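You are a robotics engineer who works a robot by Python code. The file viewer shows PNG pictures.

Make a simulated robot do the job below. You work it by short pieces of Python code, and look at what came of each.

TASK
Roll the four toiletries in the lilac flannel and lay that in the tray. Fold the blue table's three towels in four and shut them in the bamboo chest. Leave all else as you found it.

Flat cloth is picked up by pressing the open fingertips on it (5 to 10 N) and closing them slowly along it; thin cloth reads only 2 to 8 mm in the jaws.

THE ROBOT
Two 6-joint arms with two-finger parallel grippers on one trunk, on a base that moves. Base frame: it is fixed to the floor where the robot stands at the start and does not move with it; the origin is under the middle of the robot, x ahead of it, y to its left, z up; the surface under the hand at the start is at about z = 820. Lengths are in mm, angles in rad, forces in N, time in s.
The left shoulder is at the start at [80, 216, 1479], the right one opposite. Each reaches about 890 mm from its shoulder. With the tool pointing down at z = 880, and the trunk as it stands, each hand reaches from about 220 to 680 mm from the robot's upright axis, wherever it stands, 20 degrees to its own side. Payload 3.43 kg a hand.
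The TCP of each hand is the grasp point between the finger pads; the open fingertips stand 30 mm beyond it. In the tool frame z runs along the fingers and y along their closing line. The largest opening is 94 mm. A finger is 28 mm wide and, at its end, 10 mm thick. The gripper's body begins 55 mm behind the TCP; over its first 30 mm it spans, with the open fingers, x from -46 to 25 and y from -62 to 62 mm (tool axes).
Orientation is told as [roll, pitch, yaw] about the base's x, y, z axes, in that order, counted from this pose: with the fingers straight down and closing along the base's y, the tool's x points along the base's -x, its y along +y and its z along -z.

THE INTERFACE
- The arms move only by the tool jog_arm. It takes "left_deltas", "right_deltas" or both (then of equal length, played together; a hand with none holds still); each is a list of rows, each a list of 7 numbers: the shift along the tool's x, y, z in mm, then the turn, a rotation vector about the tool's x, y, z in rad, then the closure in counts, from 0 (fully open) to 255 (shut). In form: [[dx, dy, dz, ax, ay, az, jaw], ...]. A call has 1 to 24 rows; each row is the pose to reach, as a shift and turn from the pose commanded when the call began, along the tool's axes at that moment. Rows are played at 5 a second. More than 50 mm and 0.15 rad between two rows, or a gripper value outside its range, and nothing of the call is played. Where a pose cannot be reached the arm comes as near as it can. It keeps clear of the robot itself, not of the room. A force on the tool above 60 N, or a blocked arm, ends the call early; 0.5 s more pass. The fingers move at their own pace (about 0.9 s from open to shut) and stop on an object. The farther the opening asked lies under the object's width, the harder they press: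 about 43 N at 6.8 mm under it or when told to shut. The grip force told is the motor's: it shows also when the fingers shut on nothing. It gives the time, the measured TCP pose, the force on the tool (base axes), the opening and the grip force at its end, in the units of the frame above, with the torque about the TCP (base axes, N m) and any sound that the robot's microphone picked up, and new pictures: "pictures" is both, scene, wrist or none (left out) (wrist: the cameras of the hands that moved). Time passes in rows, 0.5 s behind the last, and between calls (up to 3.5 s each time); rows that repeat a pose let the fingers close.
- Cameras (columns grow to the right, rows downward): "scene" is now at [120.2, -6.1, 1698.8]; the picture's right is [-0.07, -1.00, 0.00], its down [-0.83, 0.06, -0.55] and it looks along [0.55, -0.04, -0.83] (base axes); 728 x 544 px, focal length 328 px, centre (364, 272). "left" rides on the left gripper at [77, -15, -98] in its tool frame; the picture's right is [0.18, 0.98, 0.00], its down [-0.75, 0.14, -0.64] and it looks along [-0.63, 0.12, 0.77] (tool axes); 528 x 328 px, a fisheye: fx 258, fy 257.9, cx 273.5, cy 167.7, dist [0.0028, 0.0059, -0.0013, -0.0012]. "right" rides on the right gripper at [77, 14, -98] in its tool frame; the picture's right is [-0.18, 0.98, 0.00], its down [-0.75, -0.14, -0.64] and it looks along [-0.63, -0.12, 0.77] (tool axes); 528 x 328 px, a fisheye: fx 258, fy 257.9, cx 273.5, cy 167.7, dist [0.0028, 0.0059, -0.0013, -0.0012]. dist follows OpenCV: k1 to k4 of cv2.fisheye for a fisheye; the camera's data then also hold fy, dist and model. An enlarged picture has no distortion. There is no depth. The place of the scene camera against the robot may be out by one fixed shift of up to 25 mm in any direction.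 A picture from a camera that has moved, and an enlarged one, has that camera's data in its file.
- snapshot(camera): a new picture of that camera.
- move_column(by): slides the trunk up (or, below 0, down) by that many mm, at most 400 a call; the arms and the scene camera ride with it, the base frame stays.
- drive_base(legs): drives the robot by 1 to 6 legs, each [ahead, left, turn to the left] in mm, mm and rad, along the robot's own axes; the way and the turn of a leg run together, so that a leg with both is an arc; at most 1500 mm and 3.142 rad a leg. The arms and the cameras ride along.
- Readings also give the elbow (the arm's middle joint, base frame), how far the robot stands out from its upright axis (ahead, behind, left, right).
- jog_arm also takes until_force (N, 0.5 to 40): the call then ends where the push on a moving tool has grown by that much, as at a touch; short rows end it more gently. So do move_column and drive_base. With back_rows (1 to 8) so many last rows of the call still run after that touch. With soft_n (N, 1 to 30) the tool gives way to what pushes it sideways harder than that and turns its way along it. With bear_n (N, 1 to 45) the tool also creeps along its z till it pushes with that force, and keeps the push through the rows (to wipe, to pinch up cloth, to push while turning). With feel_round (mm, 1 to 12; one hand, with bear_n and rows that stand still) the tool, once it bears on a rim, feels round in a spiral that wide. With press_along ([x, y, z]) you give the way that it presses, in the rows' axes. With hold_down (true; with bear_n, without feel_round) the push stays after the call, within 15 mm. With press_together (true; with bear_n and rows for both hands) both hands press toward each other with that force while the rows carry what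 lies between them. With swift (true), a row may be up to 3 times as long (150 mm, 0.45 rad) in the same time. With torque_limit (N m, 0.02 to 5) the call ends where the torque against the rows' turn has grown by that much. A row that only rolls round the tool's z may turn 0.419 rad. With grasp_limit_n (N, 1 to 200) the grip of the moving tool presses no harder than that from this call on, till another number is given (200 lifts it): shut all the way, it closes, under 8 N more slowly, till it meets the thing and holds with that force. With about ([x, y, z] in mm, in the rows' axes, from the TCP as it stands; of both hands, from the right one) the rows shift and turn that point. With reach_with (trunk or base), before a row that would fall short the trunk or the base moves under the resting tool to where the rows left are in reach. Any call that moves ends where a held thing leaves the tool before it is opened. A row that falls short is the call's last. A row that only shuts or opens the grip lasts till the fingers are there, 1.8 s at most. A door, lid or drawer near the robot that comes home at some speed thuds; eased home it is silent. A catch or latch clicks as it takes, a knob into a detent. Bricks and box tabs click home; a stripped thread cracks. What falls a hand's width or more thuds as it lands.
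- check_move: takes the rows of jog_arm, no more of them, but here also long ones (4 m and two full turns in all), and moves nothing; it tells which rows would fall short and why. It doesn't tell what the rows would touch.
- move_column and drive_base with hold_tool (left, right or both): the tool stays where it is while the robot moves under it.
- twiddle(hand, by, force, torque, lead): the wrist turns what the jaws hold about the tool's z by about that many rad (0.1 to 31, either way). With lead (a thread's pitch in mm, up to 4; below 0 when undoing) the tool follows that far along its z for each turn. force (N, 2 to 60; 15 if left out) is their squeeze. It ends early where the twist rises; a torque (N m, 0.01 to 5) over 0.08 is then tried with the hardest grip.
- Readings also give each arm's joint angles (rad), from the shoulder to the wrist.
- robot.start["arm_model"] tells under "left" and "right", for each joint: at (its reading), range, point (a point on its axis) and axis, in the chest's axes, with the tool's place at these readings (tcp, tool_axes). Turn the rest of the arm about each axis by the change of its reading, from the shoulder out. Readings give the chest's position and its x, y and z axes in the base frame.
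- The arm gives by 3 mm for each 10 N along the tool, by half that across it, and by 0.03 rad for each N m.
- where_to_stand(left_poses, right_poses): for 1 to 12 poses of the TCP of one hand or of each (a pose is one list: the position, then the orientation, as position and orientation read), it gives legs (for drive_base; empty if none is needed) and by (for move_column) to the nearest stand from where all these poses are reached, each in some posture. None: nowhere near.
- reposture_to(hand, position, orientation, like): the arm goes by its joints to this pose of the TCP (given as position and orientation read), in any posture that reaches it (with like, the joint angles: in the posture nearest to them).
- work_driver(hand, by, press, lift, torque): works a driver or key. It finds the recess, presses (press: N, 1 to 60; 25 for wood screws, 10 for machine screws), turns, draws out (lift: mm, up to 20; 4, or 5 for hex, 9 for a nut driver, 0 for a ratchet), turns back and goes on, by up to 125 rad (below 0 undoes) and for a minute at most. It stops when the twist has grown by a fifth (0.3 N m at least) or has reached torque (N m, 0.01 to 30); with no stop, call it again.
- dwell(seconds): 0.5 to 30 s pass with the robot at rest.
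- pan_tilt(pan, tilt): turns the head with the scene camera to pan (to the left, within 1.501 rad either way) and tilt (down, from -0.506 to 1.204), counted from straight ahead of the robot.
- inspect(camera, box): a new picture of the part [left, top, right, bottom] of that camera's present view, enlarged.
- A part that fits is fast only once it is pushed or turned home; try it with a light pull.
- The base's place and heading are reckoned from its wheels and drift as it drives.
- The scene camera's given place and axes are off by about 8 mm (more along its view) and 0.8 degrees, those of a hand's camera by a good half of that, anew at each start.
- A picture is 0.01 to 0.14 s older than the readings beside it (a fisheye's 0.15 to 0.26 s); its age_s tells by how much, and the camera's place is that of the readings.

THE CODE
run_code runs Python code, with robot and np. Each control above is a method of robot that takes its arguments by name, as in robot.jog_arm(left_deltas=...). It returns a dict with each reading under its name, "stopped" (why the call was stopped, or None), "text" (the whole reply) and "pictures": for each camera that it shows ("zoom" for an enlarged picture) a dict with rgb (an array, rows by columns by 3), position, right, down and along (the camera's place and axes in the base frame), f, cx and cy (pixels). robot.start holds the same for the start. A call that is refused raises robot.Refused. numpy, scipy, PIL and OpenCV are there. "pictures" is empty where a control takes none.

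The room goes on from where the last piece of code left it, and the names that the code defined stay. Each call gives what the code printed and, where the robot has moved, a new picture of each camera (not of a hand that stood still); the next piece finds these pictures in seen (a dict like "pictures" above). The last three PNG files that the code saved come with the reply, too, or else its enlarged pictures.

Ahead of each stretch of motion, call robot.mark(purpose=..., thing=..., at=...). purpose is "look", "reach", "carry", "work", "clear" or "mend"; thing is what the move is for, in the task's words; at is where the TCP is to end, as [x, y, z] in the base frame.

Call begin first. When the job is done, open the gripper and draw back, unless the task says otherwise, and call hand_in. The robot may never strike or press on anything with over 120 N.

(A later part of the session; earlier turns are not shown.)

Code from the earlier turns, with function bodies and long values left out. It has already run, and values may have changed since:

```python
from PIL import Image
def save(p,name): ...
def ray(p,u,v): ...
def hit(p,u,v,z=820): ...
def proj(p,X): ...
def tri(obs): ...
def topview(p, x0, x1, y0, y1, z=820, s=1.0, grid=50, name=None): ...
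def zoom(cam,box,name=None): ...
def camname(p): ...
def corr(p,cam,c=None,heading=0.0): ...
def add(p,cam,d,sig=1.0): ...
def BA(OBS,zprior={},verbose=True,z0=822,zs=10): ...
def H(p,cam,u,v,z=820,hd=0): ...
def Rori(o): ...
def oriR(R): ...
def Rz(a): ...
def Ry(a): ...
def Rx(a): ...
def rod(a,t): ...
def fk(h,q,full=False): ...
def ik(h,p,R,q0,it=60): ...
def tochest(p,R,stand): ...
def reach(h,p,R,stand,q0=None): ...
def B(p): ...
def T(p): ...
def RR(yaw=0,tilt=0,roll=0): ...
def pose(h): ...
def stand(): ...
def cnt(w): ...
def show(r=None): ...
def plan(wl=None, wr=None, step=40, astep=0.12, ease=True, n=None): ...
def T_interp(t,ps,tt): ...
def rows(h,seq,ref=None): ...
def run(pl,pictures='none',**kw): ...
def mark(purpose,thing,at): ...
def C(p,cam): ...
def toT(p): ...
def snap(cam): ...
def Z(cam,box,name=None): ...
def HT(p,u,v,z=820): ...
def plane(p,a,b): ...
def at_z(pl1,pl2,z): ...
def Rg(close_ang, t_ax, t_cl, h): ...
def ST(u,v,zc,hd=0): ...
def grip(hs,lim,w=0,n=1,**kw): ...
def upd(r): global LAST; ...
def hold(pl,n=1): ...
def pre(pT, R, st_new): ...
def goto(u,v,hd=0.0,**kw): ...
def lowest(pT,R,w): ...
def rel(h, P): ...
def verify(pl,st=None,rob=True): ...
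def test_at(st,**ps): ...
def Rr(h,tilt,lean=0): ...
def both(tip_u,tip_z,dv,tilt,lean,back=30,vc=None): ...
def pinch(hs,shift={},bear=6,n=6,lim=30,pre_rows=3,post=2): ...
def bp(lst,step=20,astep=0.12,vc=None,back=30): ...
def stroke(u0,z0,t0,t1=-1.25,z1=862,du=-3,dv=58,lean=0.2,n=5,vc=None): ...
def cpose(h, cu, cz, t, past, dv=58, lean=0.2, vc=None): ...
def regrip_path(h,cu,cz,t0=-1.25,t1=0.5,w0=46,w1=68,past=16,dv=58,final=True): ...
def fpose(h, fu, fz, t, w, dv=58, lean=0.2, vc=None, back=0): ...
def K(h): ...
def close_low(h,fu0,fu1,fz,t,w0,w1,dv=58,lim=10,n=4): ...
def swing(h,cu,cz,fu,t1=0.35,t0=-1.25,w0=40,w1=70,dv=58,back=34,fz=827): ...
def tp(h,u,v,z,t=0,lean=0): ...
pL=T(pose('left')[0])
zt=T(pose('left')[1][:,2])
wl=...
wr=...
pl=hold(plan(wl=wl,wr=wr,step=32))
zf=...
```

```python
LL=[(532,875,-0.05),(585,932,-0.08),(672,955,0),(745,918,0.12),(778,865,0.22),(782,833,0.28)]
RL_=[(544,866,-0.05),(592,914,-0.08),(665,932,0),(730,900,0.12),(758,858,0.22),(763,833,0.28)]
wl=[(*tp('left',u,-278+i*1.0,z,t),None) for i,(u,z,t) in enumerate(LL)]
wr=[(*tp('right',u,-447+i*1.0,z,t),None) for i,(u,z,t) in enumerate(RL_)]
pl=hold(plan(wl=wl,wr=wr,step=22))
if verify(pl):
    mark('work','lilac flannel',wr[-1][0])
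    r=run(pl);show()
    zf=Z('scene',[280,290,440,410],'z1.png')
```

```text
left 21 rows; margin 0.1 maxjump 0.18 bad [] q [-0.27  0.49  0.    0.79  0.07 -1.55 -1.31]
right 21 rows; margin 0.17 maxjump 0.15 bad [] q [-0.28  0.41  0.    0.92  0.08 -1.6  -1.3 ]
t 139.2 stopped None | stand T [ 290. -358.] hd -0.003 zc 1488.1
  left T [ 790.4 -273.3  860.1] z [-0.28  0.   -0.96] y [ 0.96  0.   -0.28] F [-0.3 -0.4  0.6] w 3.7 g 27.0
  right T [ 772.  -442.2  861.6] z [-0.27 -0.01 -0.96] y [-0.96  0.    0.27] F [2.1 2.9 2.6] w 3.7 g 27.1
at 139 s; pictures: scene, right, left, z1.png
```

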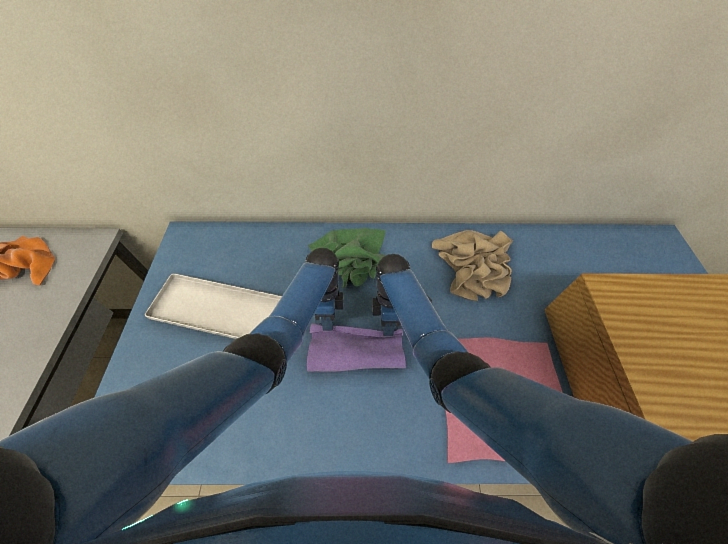

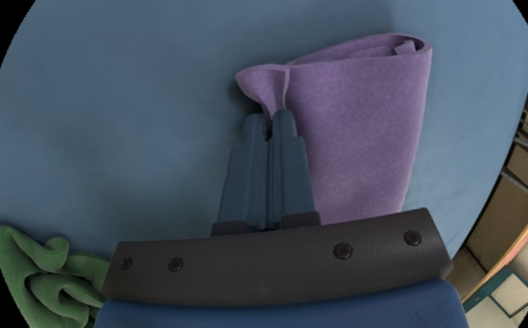

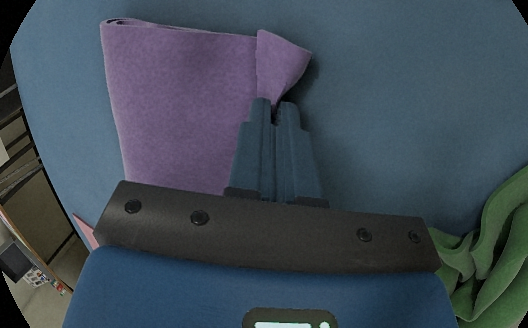

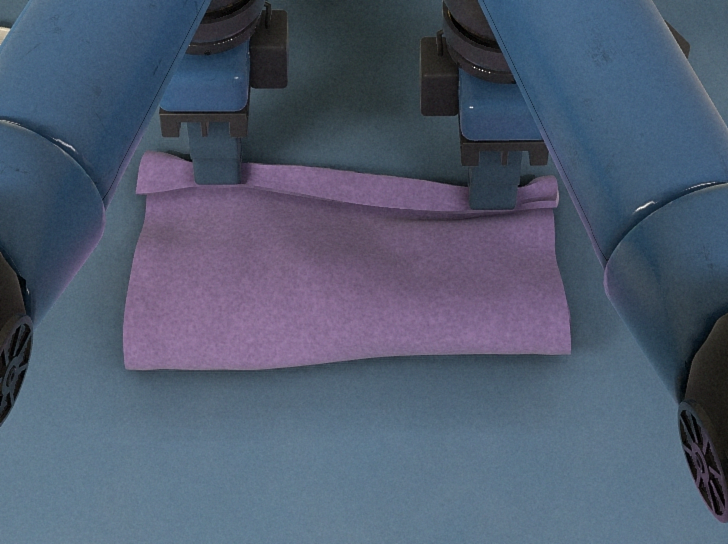

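```python
print([HT(zf,*a,835) for a in ((126,369),(250,368),(400,356),(570,354))])
zr=Z('right',[270,10,450,110],'z1.png');zl=Z('left',[85,0,265,90],'z2.png')
```

```text
[array([ 653.8, -228. ,  835. ]), array([ 654.4, -299.4,  835. ]), array([ 661.5, -386.2,  835. ]), array([ 662.7, -485.2,  835. ])]
at 139 s; pictures: z1.png, z2.png
```

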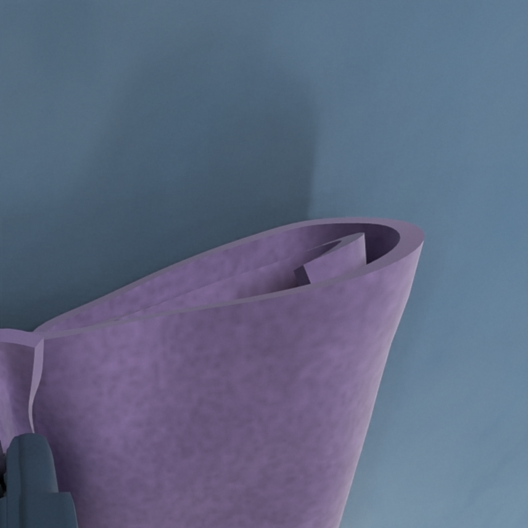

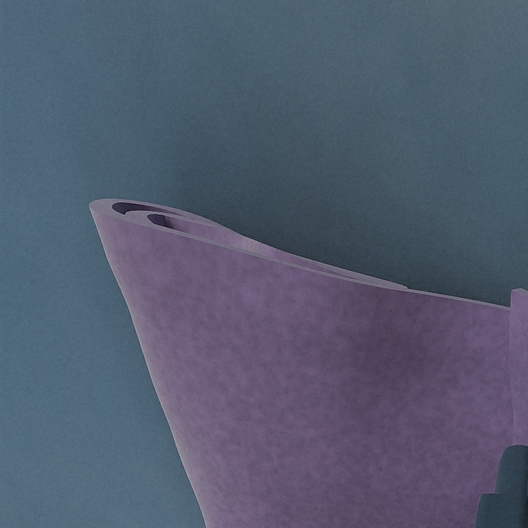

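```python
r=run(hold(plan(wl=[(*tp('left',812,-273,831,0.2),None)],wr=[(*tp('right',778,-442,831,0.2),None)],step=8)));show()
zf=Z('scene',[280,290,440,410]);print([HT(zf,*a,835) for a in ((126,369),)])
mark('clear','lilac flannel',tp('right',800,-442,870)[0])
wl=[(None,None,18),(None,None,18),(*tp('left',846,-273,833,0.15),18,10),(*tp('left',852,-275,862,0.1,0.05),24,15),(*tp('left',770,-290,892,0,0.15),70),(*tp('left',700,-298,880,0,0.2),90)]
wr=[(None,None,18),(None,None,18),(*tp('right',812,-442,833,0.15),18,10),(*tp('right',818,-440,862,0.1,0.05),24,15),(*tp('right',760,-422,892,0,0.15),70),(*tp('right',703,-414,880,0,0.2),90)]
pl=hold(plan(wl=wl,wr=wr,step=30))
if verify(pl):
    r=run(pl);show()
    zf=Z('scene',[280,290,440,410],'z1.png')
    sl=snap('left');sr=snap('right')
    Image.fromarray(np.hstack([topview(p,620,880,-520,-200,z=832,s=2.2,grid=20) for p in (sl,sr)])).save('z2.png')
```

```text
t 140.6 stopped None | stand T [ 290. -358.] hd -0.003 zc 1488.1
  left T [ 818.3 -273.4  860.5] z [-0.2  -0.   -0.98] y [ 0.98 -0.   -0.2 ] F [-1.8 -3.2  1.1] w 3.7 g 26.6
  right T [ 784.1 -441.6  860.1] z [-0.21  0.01 -0.98] y [-0.98  0.    0.21] F [0.5 3.3 0.4] w 3.7 g 25.8
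[array([ 653.9, -228.1,  835. ])]
left 14 rows; margin 0.4 maxjump 0.24 bad [] q [-0.32 -0.02  0.    1.66  0.19 -1.58 -1.24]
right 14 rows; margin 0.39 maxjump 0.17 bad [] q [-0.32 -0.01  0.    1.65  0.19 -1.58 -1.24]
t 144.9 stopped None | stand T [ 290. -358.] hd -0.003 zc 1488.1
  left T [ 699.8 -291.3  908.6] z [ 0.01 -0.2  -0.98] y [1.   0.   0.01] F [-0.1 -0.9  0.4] w 89.9 g 0.1
  right T [ 703.1 -421.1  909.1] z [ 0.    0.19 -0.98] y [-1.  0. -0.] F [-0.   1.7  2. ] w 89.9 g 0.1
at 145 s; pictures: scene, right, left, z1.png, z2.png
```

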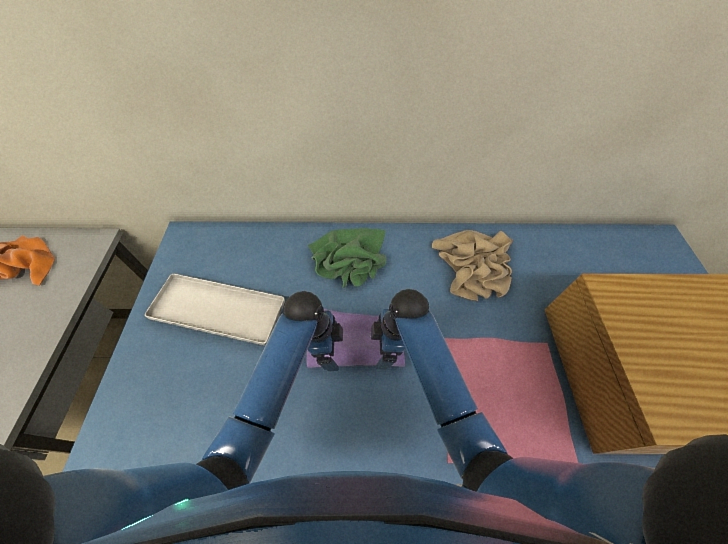

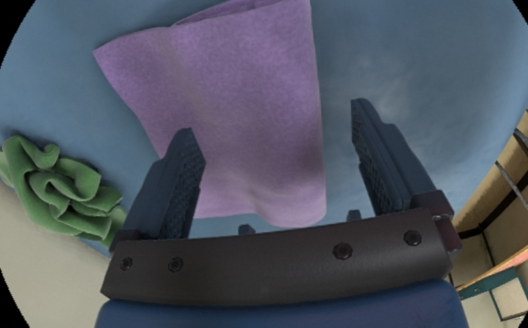

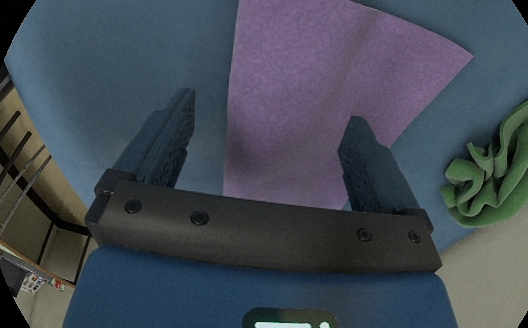

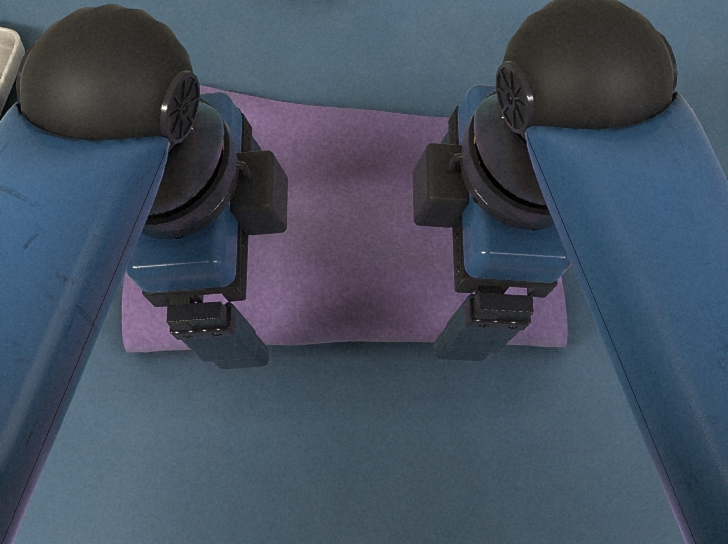

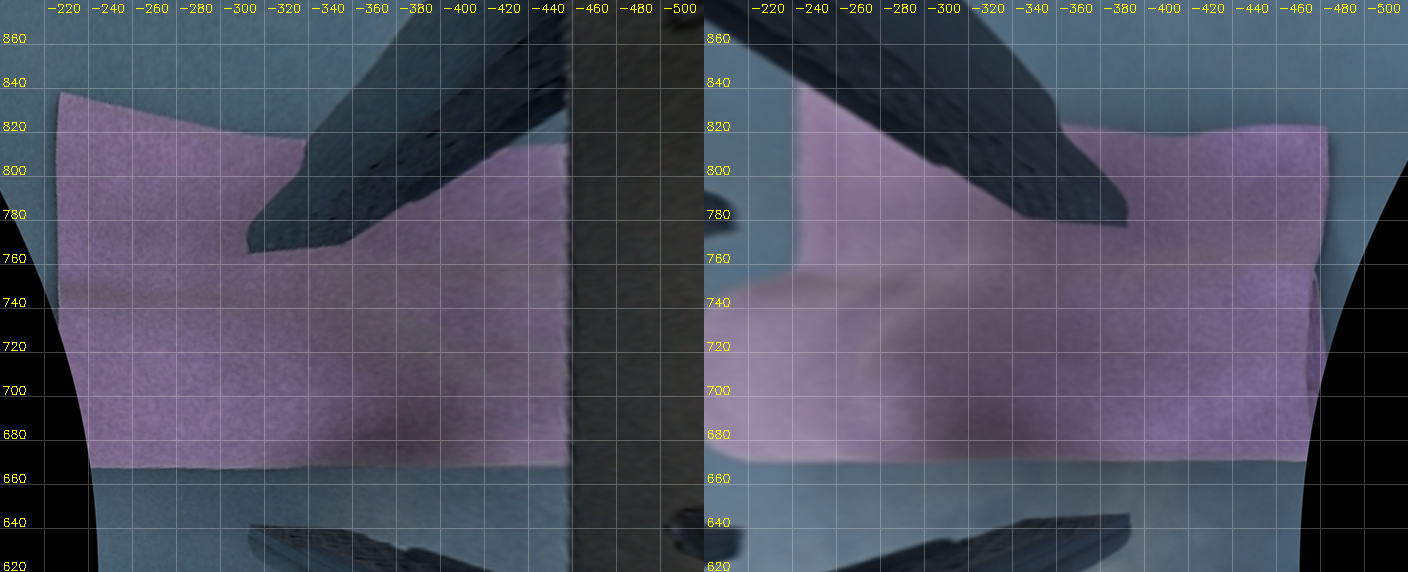

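```python
VC=-356
mark('reach','lilac flannel',both(708,827,58,0,0.2)['right'][0])
pl=plan(wl=[(*tp('left',705,-298,850,0,0.2),94,15),(*tp('left',705,-298,827,0,0.2),94,8)],wr=[(*tp('right',709,-414,850,0,0.2),94,15),(*tp('right',709,-414,827,0,0.2),94,8)])
if verify(pl):
    r=run(pl);show()
    seq={}
    for h,u0,v in (('left',705,-298),('right',709,-414)):
        seq[h]=[]
        for i in range(1,6):
            p,R=tp(h,u0+(703-u0)*i/5,v,827,0,0.2);seq[h].append((B(p),R,94-(94-50)*i/5))
        seq[h].append((*seq[h][-1][:2],0))
    r=run(seq,grasp_limit_n=10);show()
    zf=Z('scene',[280,290,440,410],'z1.png')
```

```text
left 6 rows; margin 0.47 maxjump 0.06 bad [] q [-0.32  0.01  0.    1.46  0.19 -1.41 -1.28]
right 6 rows; margin 0.46 maxjump 0.06 bad [] q [-0.32  0.02  0.    1.45  0.19 -1.41 -1.28]
t 146.4 stopped None | stand T [ 290. -358.] hd -0.003 zc 1488.1
  left T [ 704.9 -292.4  857.1] z [-0.   -0.2  -0.98] y [ 1.  0. -0.] F [-0.8 -1.1  2.5] w 93.9 g 0.1
  right T [ 708.6 -419.3  857. ] z [-0.    0.2  -0.98] y [-1. -0.  0.] F [0.1 2.4 4.5] w 93.9 g 0.0
t 151.5 stopped None | stand T [ 290. -358.] hd -0.003 zc 1488.1
  left T [ 702.4 -292.3  856.9] z [ 0.   -0.2  -0.98] y [ 1. -0.  0.] F [-0.1  0.6  2.7] w 34.7 g 8.5
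  right T [ 703.3 -419.1  856.8] z [ 0.    0.21 -0.98] y [-1. -0. -0.] F [1.3 2.7 7.2] w 34.4 g 8.5
at 151 s; pictures: scene, right, left, z1.png
```

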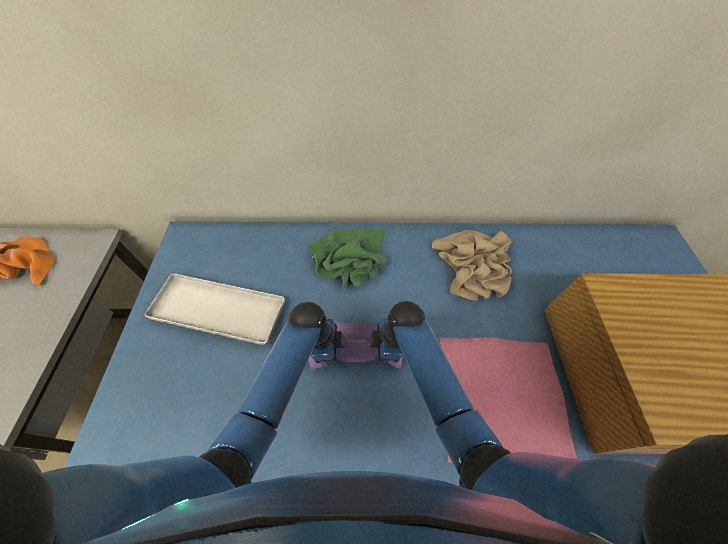

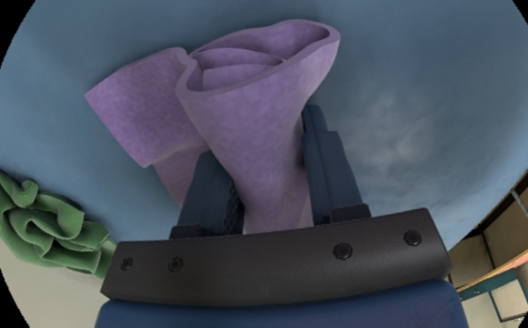

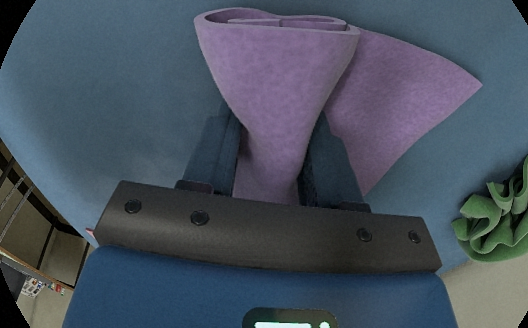

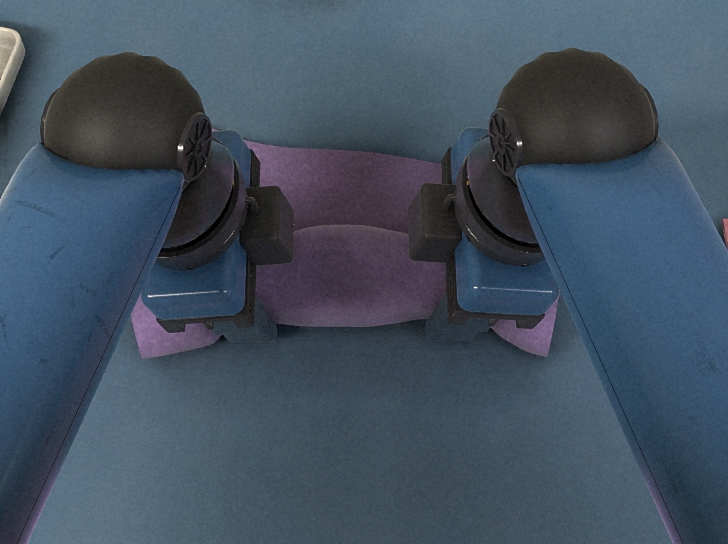

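```python
mark('mend','lilac flannel',tp('right',772,-442,850)[0])
wl=[(None,None,62),(*tp('left',703,-296,872,0,0.2),70,15),(*tp('left',740,-284,885,0,0.08),45),(*tp('left',778,-274,862),30,20)]
wr=[(None,None,62),(*tp('right',703,-416,872,0,0.2),70,15),(*tp('right',738,-430,885,0,0.08),45),(*tp('right',770,-442,862),30,20)]
pl=hold(plan(wl=wl,wr=wr,step=25))
if verify(pl):
    r=run(pl);show()
    zf=Z('scene',[280,290,440,410],'z1.png')
    sl=snap('left');sr=snap('right')
    Image.fromarray(np.hstack([topview(p,620,880,-520,-200,z=824,s=2.2,grid=20) for p in (sl,sr)])).save('z2.png')
```

```text
left 12 rows; margin 0.38 maxjump 0.1 bad [] q [-0.31  0.21  0.    1.33  0.   -1.55 -1.25]
right 12 rows; margin 0.38 maxjump 0.09 bad [] q [-0.32  0.19  0.    1.37  0.   -1.55 -1.26]
t 155.6 stopped None | stand T [ 290. -358.] hd -0.003 zc 1488.1
  left T [ 778.2 -272.7  890.6] z [-0.  0. -1.] y [ 1.    0.01 -0.  ] F [-2.4 -1.1  0.6] w 45.6 g 0.0
  right T [ 769.8 -442.6  890.7] z [-0.   -0.01 -1.  ] y [-1. -0.  0.] F [0.6 0.6 1.2] w 45.3 g 0.1
at 156 s; pictures: scene, right, left, z1.png, z2.png
```

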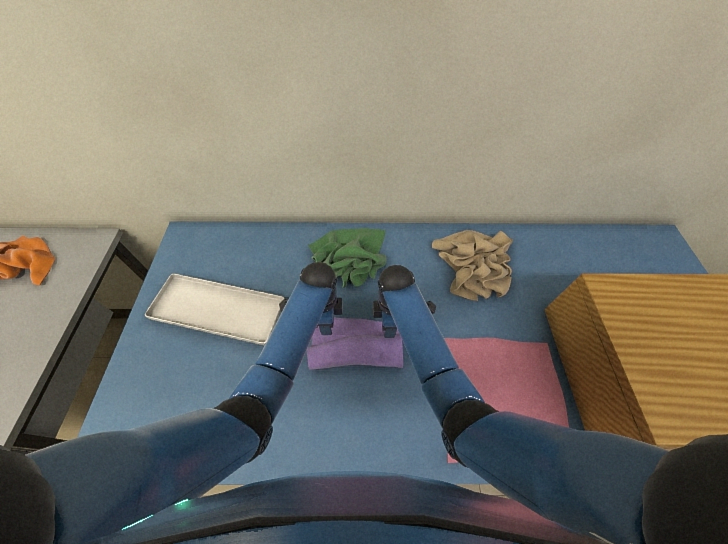

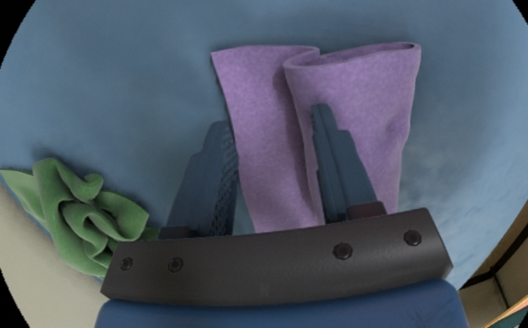

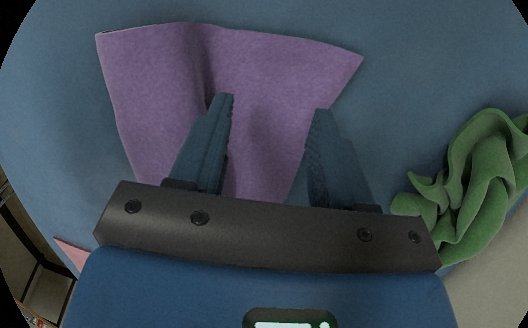

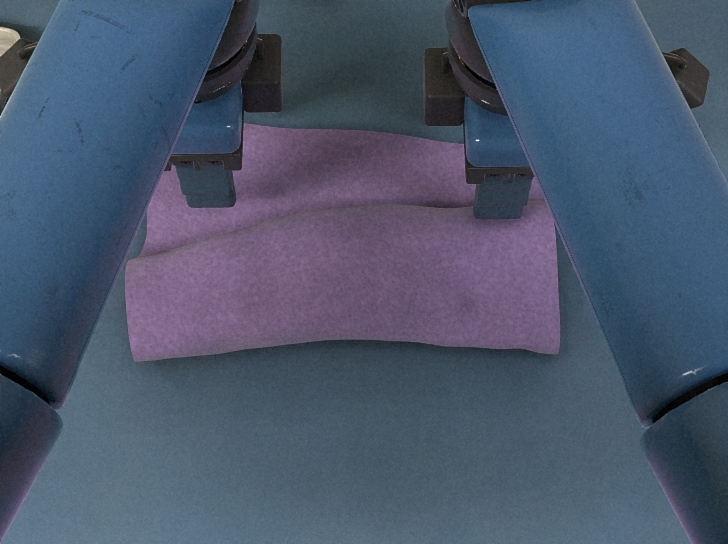

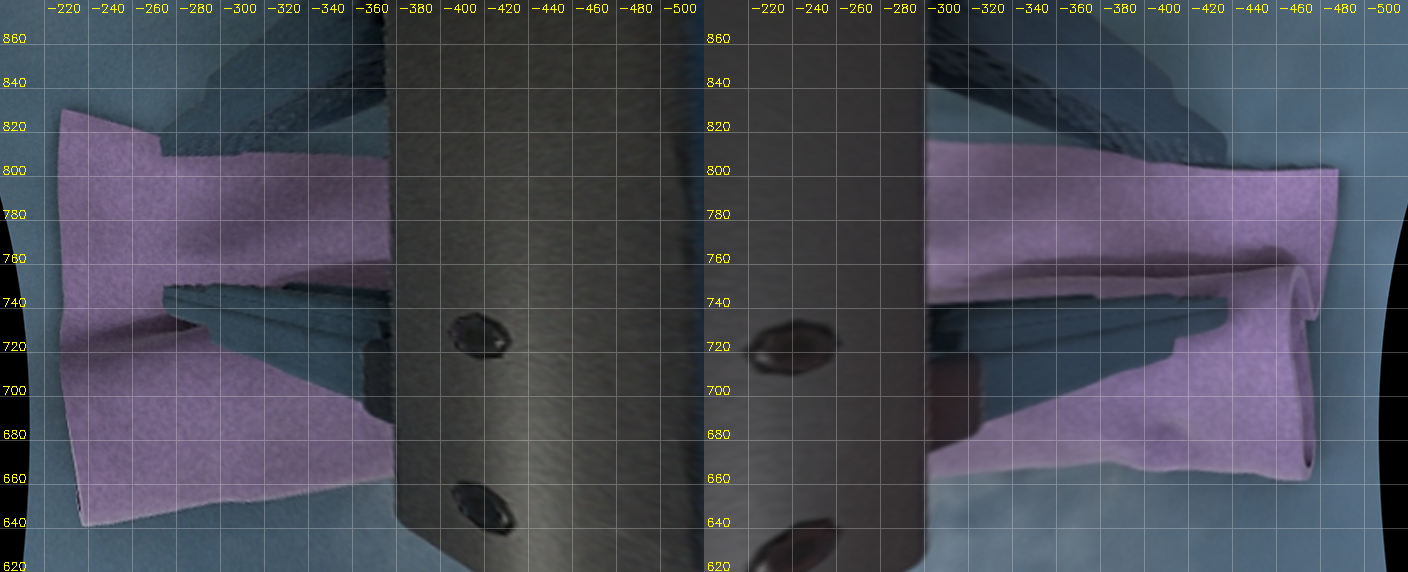

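```python
r=run(hold(plan(wl=[(*tp('left',794,-274,845),28,12),(*tp('left',794,-274,826),28,9)],wr=[(*tp('right',781,-442,845),28,12),(*tp('right',781,-442,826),28,9)])),grasp_limit_n=30);show()
r=pinch(['left','right'],{'left':[-11,0,0],'right':[-9,0,0]});show()
```

```text
t 160.2 stopped None | stand T [ 290. -358.] hd -0.003 zc 1488.2
  left T [ 794.5 -274.4  856.2] z [-0.  0. -1.] y [ 1. -0. -0.] F [-2.   0.3  0. ] w 27.6 g 0.0
  right T [ 781.3 -441.4  855.9] z [ 0.  0. -1.] y [-1.    0.01 -0.  ] F [0.4 0.9 1.3] w 27.3 g 0.1
t 163.1 stopped None | stand T [ 290. -358.] hd -0.003 zc 1488.1
  left T [ 784.8 -275.   854.8] z [ 0.01 -0.   -1.  ] y [ 1.   -0.    0.01] F [1.4 1.1 7.4] w 4.7 g 36.4
  right T [ 772.8 -441.3  853.4] z [ 0.01  0.   -1.  ] y [-1.    0.01 -0.  ] F [2.5 0.9 5.9] w 4.0 g 26.6
at 163 s; pictures: scene, right, left
```

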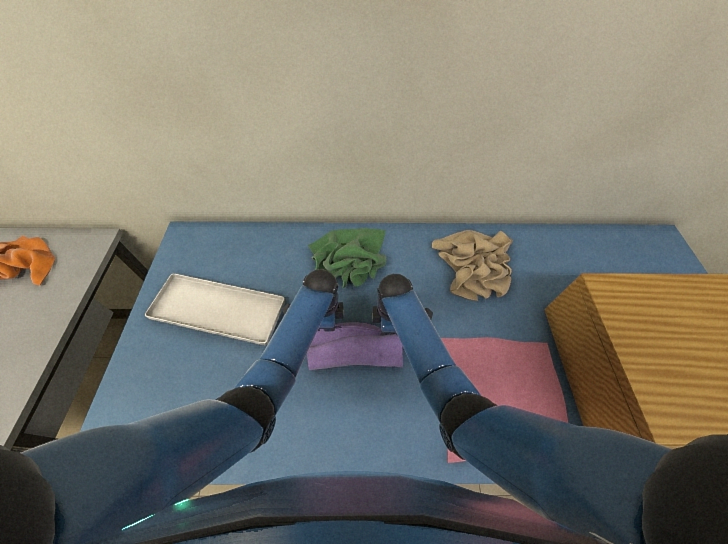

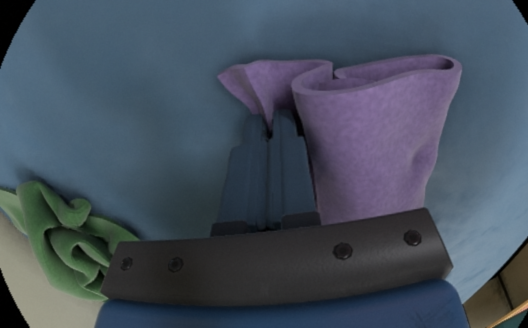

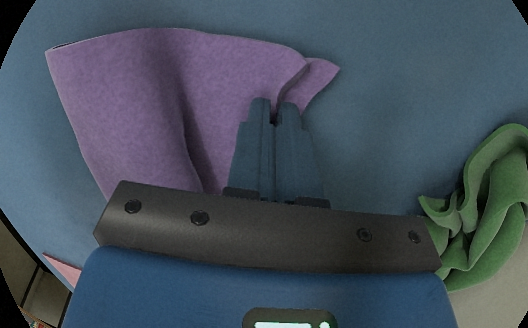

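```python
wl=[(*tp('left',775,-275,870,-0.05),None),(*tp('left',725,-275,945,-0.15),None),(*tp('left',650,-275,985,-0.3),None)]
wr=[(*tp('right',765,-441,866,-0.05),None),(*tp('right',720,-442,935,-0.15),None),(*tp('right',650,-443,972,-0.3),None)]
pl=hold(plan(wl=wl,wr=wr,step=20),2)
if verify(pl):
    mark('mend','lilac flannel',wr[-1][0])
    r=run(pl);show()
    zr=Z('right',[120,0,400,200],'z1.png');zl=Z('left',[150,0,430,200],'z2.png')
```

```text
left 15 rows; margin 0.29 maxjump 0.1 bad [] q [-0.56 -0.26  0.    2.21 -0.16 -1.69 -1.04]
right 15 rows; margin 0.33 maxjump 0.1 bad [] q [-0.55 -0.28  0.    2.18 -0.15 -1.64 -1.06]
t 169.0 stopped None | stand T [ 290. -358.] hd -0.003 zc 1488.1
  left T [ 641.  -275.5 1011.6] z [ 0.28  0.   -0.96] y [0.96 0.   0.28] F [-0.3  0.1 -0.5] w 4.0 g 23.7
  right T [ 639.9 -443.5  998.1] z [ 0.3   0.   -0.96] y [-0.96 -0.   -0.3 ] F [0.4 1.8 1.9] w 4.0 g 26.0
at 169 s; pictures: scene, right, left, z1.png, z2.png
```

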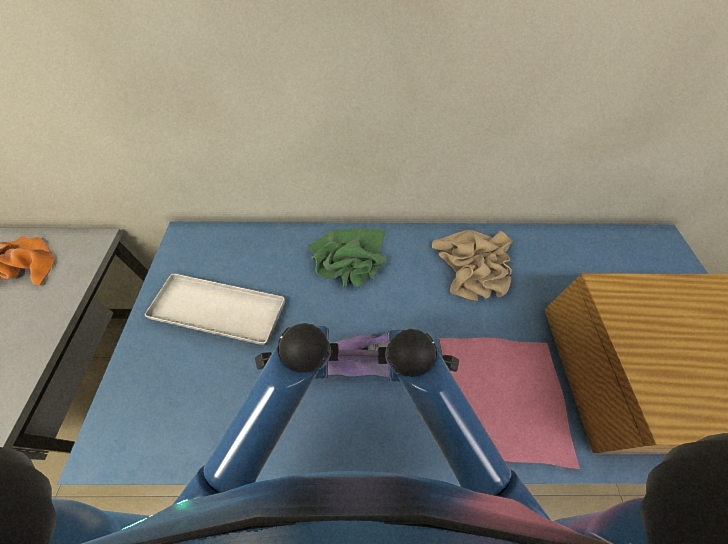

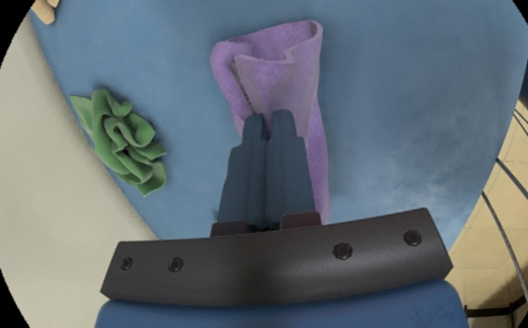

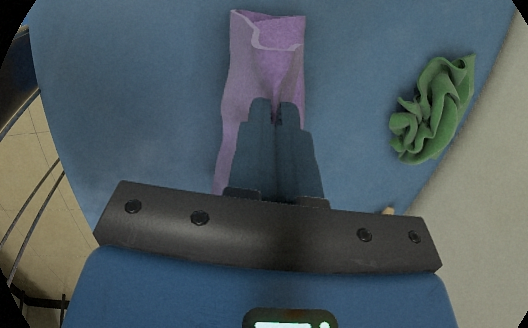

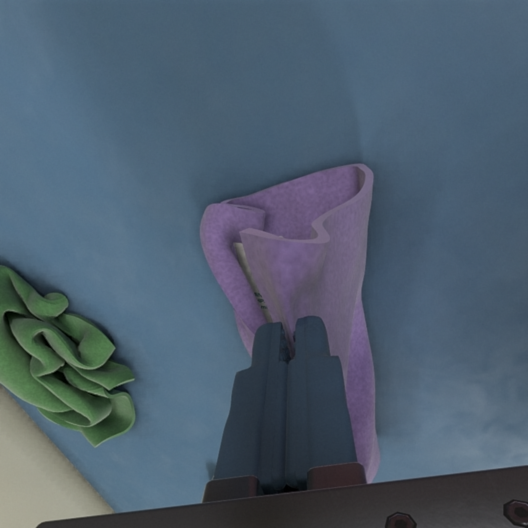

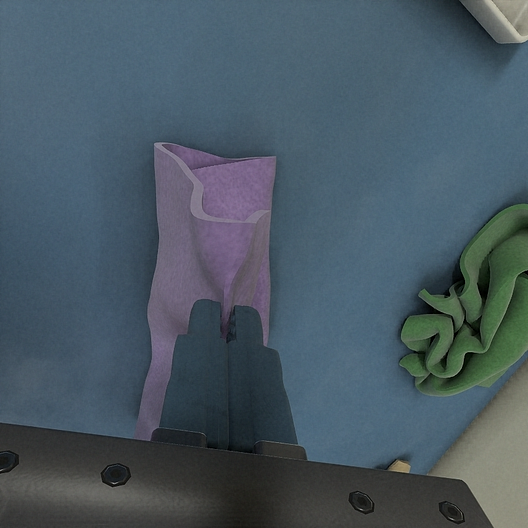

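```python
zf=Z('scene',[315,320,400,384],'z1.png');zr=Z('right',[200,15,300,145],'z2.png');zl=Z('left',[220,0,320,100],'z3.png')
```

```text
at 170 s; pictures: z1.png, z2.png, z3.png
```

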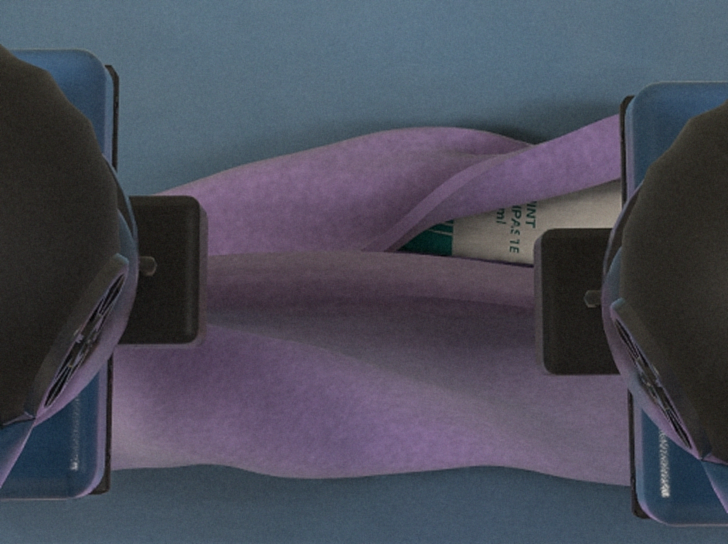

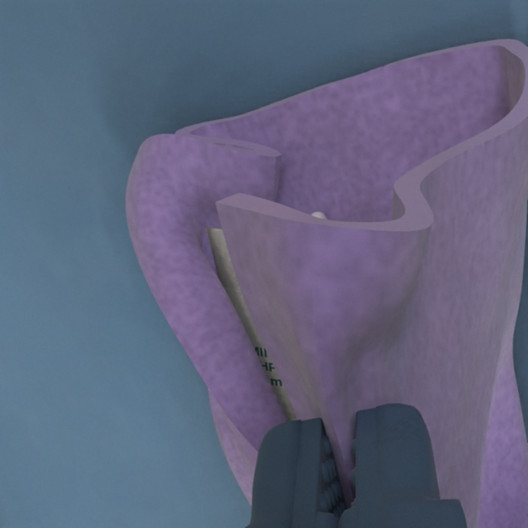

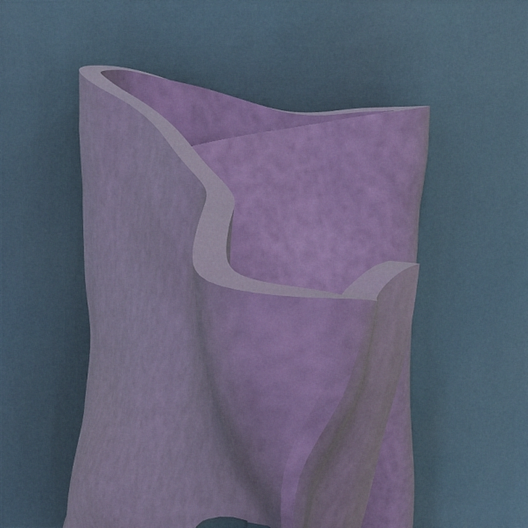

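```python
print('paste',HT(zf,520,200,836),HT(zf,610,185,830),'crease',HT(zf,420,128,835),HT(zf,170,190,835),HT(zr,135,200,832),HT(zl,428,108,835),'near',HT(zf,400,475,835),HT(zl,82,70,835))
print('tail',HT(zr,215,230,828),'brush',HT(zr,318,215,830),'flap R end',HT(zr,280,155,828))
wl=[(*tp('left',720,-275,985,-0.15),None),(*tp('left',790,-274,930,0.0),None),(*tp('left',826,-273,866,0.12),None),(*tp('left',832,-273,834,0.15),None,14)]
wr=[(*tp('right',716,-443,974,-0.15),None),(*tp('right',782,-442,924,0.0),None),(*tp('right',815,-441,864,0.12),None),(*tp('right',820,-441,834,0.15),None,14)]
pl=hold(plan(wl=wl,wr=wr,step=20),1)
if verify(pl):
    mark('work','lilac flannel',wr[-1][0])
    r=run(pl);show()
    zf=Z('scene',[280,285,440,405],'z1.png')
    zr=Z('right',[240,0,460,140],'z2.png');zl=Z('left',[85,0,305,140],'z3.png')
```

```text
paste [ 730.  -408.6  836. ] [ 737.4 -438.4  830. ] crease [ 755.  -376.4  835. ] [ 733.5 -295.4  835. ] [ 764.  -456.3  832. ] [ 718.6 -224.7  835. ] near [ 642.4 -370.   835. ] [ 639.4 -230.1  835. ]
tail [ 741.5 -443.7  828. ] brush [ 705.  -445.6  830. ] flap R end [ 713.8 -462.7  828. ]
left 17 rows; margin 0.16 maxjump 0.14 bad [] q [-0.26  0.56  0.    0.69  0.04 -1.4  -1.32]
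right 17 rows; margin 0.19 maxjump 0.13 bad [] q [-0.27  0.51  0.    0.79  0.04 -1.44 -1.32]
t 173.4 stopped None | stand T [ 290. -358.] hd -0.003 zc 1488.1
  left T [ 836.9 -273.4  864.2] z [-0.14 -0.   -0.99] y [ 0.99 -0.   -0.14] F [-0.5 -0.7  1.1] w 3.7 g 23.1
  right T [ 824.5 -441.7  863.2] z [-0.14  0.   -0.99] y [-0.99  0.    0.14] F [1.5 2.9 2.5] w 3.7 g 26.5
at 174 s; pictures: scene, right, left, z1.png, z2.png, z3.png
```

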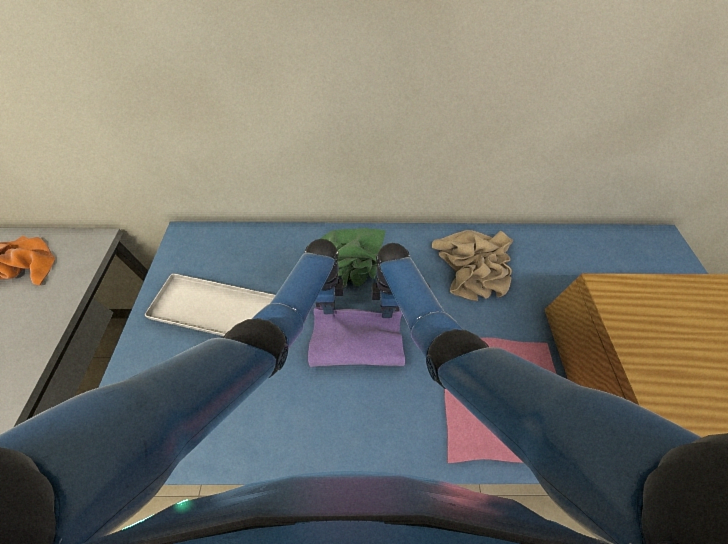

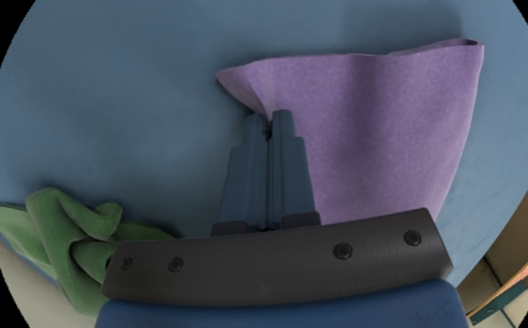

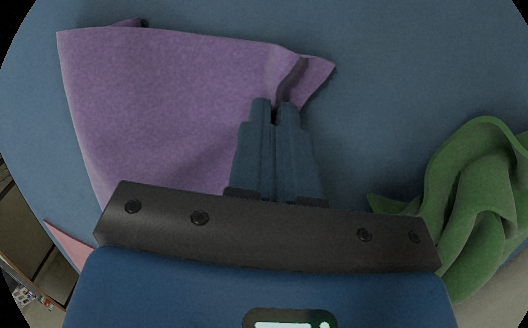

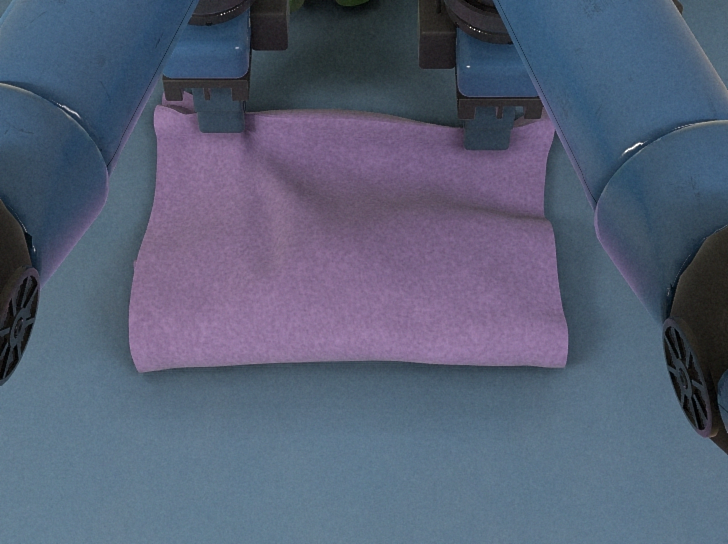

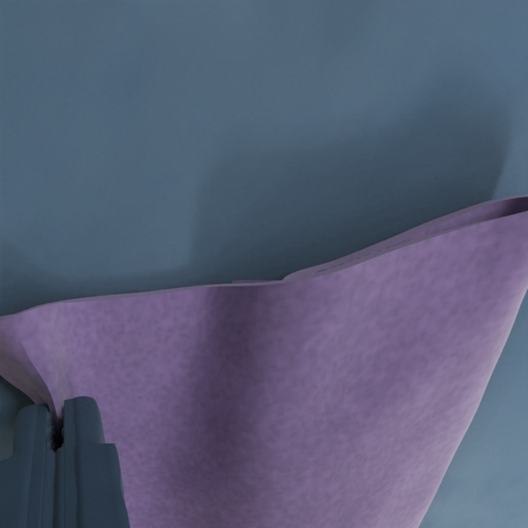

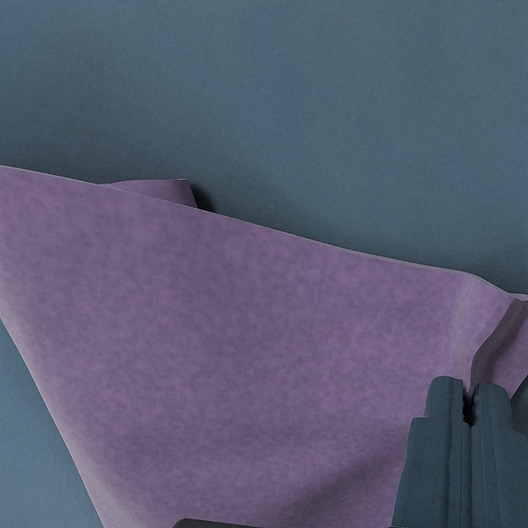

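```python
print([HT(zf,*a,835) for a in ((140,372),(250,366),(400,361),(566,367))])
wl=[(*tp('left',858,-268,831,0.05),None)];wr=[(*tp('right',864,-436,831,0.05),None)]
pl=hold(plan(wl=wl,wr=wr,step=9))
if verify(pl):
    r=run(pl);show()
    zf=Z('scene',[280,285,440,405],'z1.png')
    topview(zf,640,880,-520,-200,z=835,s=2.6,grid=20,name='z2.png')
```

```text
[array([ 665.3, -235.2,  835. ]), array([ 668.9, -298.9,  835. ]), array([ 672. , -386.4,  835. ]), array([ 668.6, -483.3,  835. ])]
left 7 rows; margin 0.62 maxjump 0.02 bad [] q [-0.25  0.57  0.    0.67  0.01 -1.29 -1.32]
right 7 rows; margin 0.53 maxjump 0.05 bad [] q [-0.26  0.63  0.    0.57  0.01 -1.24 -1.31]
t 175.0 stopped None | stand T [ 290. -358.] hd -0.003 zc 1488.1
  left T [ 859.7 -267.6  861.3] z [-0.06  0.01 -1.  ] y [ 1.   -0.   -0.06] F [-2.7 -2.1  1.2] w 3.7 g 22.8
  right T [ 865.7 -435.3  860.7] z [-0.06 -0.   -1.  ] y [-1.   -0.    0.06] F [0.  3.3 1.8] w 3.7 g 25.9
at 175 s; pictures: scene, right, left, z1.png, z2.png
```

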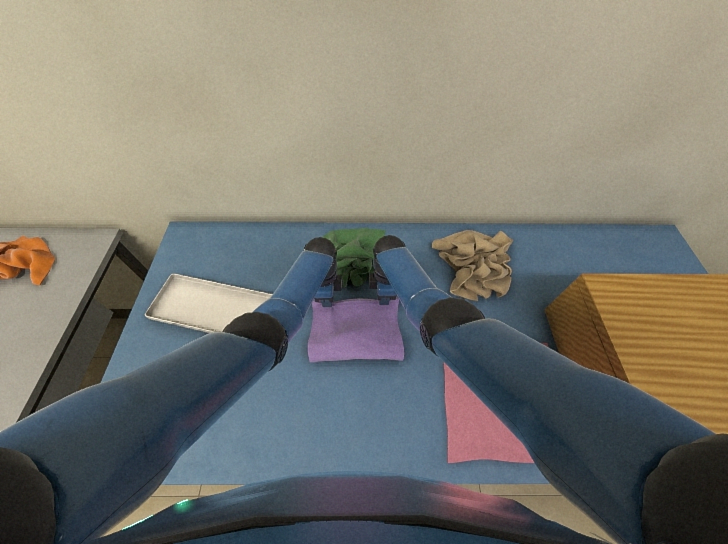

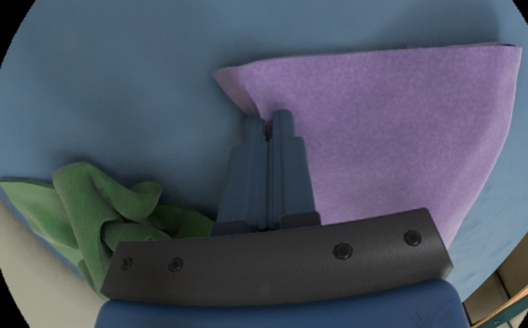

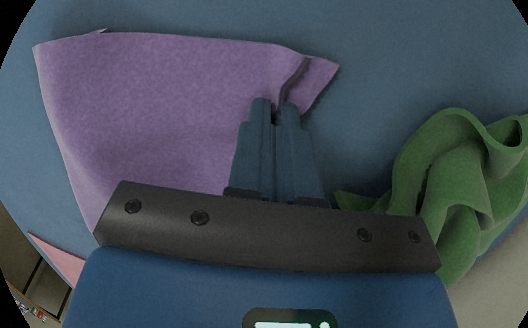

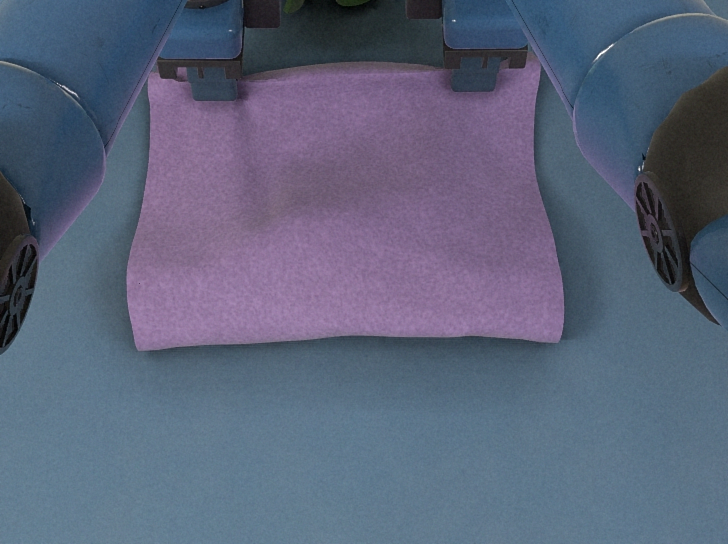

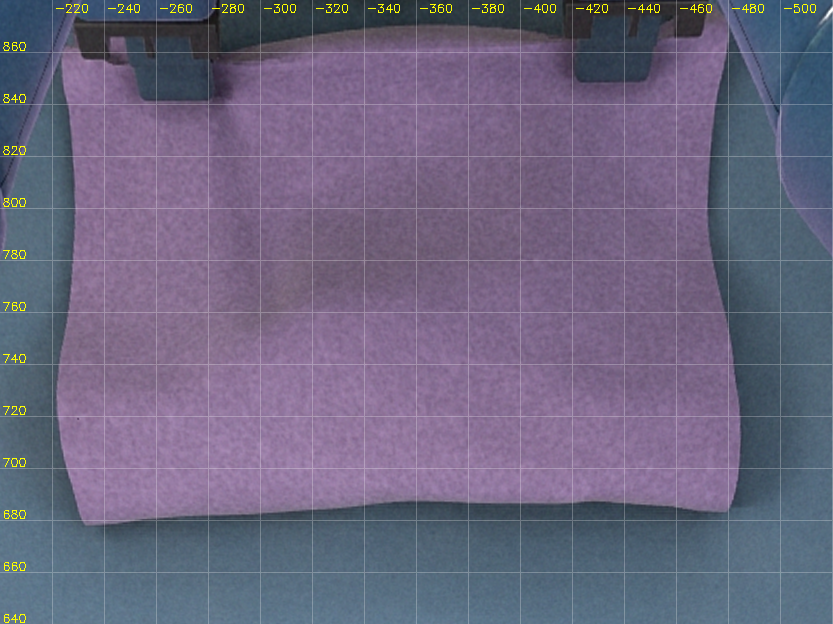

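```python
mark('reach','lilac flannel',tp('right',726,-412,827,0,0.2)[0])
wl=[(None,None,16),(None,None,16),(*tp('left',882,-268,833,0.0),16,10),(*tp('left',880,-270,866,0.0,0.05),22,15),(*tp('left',790,-286,895,0,0.15),70),(*tp('left',715,-296,880,0,0.2),94)]
wr=[(None,None,16),(None,None,16),(*tp('right',888,-436,833,0.0),16,10),(*tp('right',886,-434,866,0.0,0.05),22,15),(*tp('right',795,-420,895,0,0.15),70),(*tp('right',727,-412,880,0,0.2),94)]
pl=hold(plan(wl=wl,wr=wr,step=30))
if verify(pl):
    r=run(pl);show()
    zf=Z('scene',[280,275,440,395],'z1.png')
    sl=snap('left');sr=snap('right')
    Image.fromarray(np.hstack([topview(p,650,930,-520,-200,z=832,s=2.2,grid=20) for p in (sl,sr)])).save('z2.png')
```

```text
left 14 rows; margin 0.4 maxjump 0.2 bad [] q [-0.3   0.01  0.    1.62  0.19 -1.58 -1.26]
right 14 rows; margin 0.35 maxjump 0.22 bad [] q [-0.31  0.05  0.    1.58  0.19 -1.57 -1.26]
t 178.9 stopped None | stand T [ 290. -358.] hd -0.003 zc 1488.1
  left T [ 715.  -290.7  908. ] z [ 0.01 -0.2  -0.98] y [1.   0.01 0.  ] F [0.4 0.7 0.6] w 93.9 g 0.1
  right T [ 727.2 -418.7  909.3] z [ 0.    0.2  -0.98] y [-1. -0. -0.] F [1.8 0.7 2.3] w 93.6 g 0.0
at 179 s; pictures: scene, right, left, z1.png, z2.png
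```

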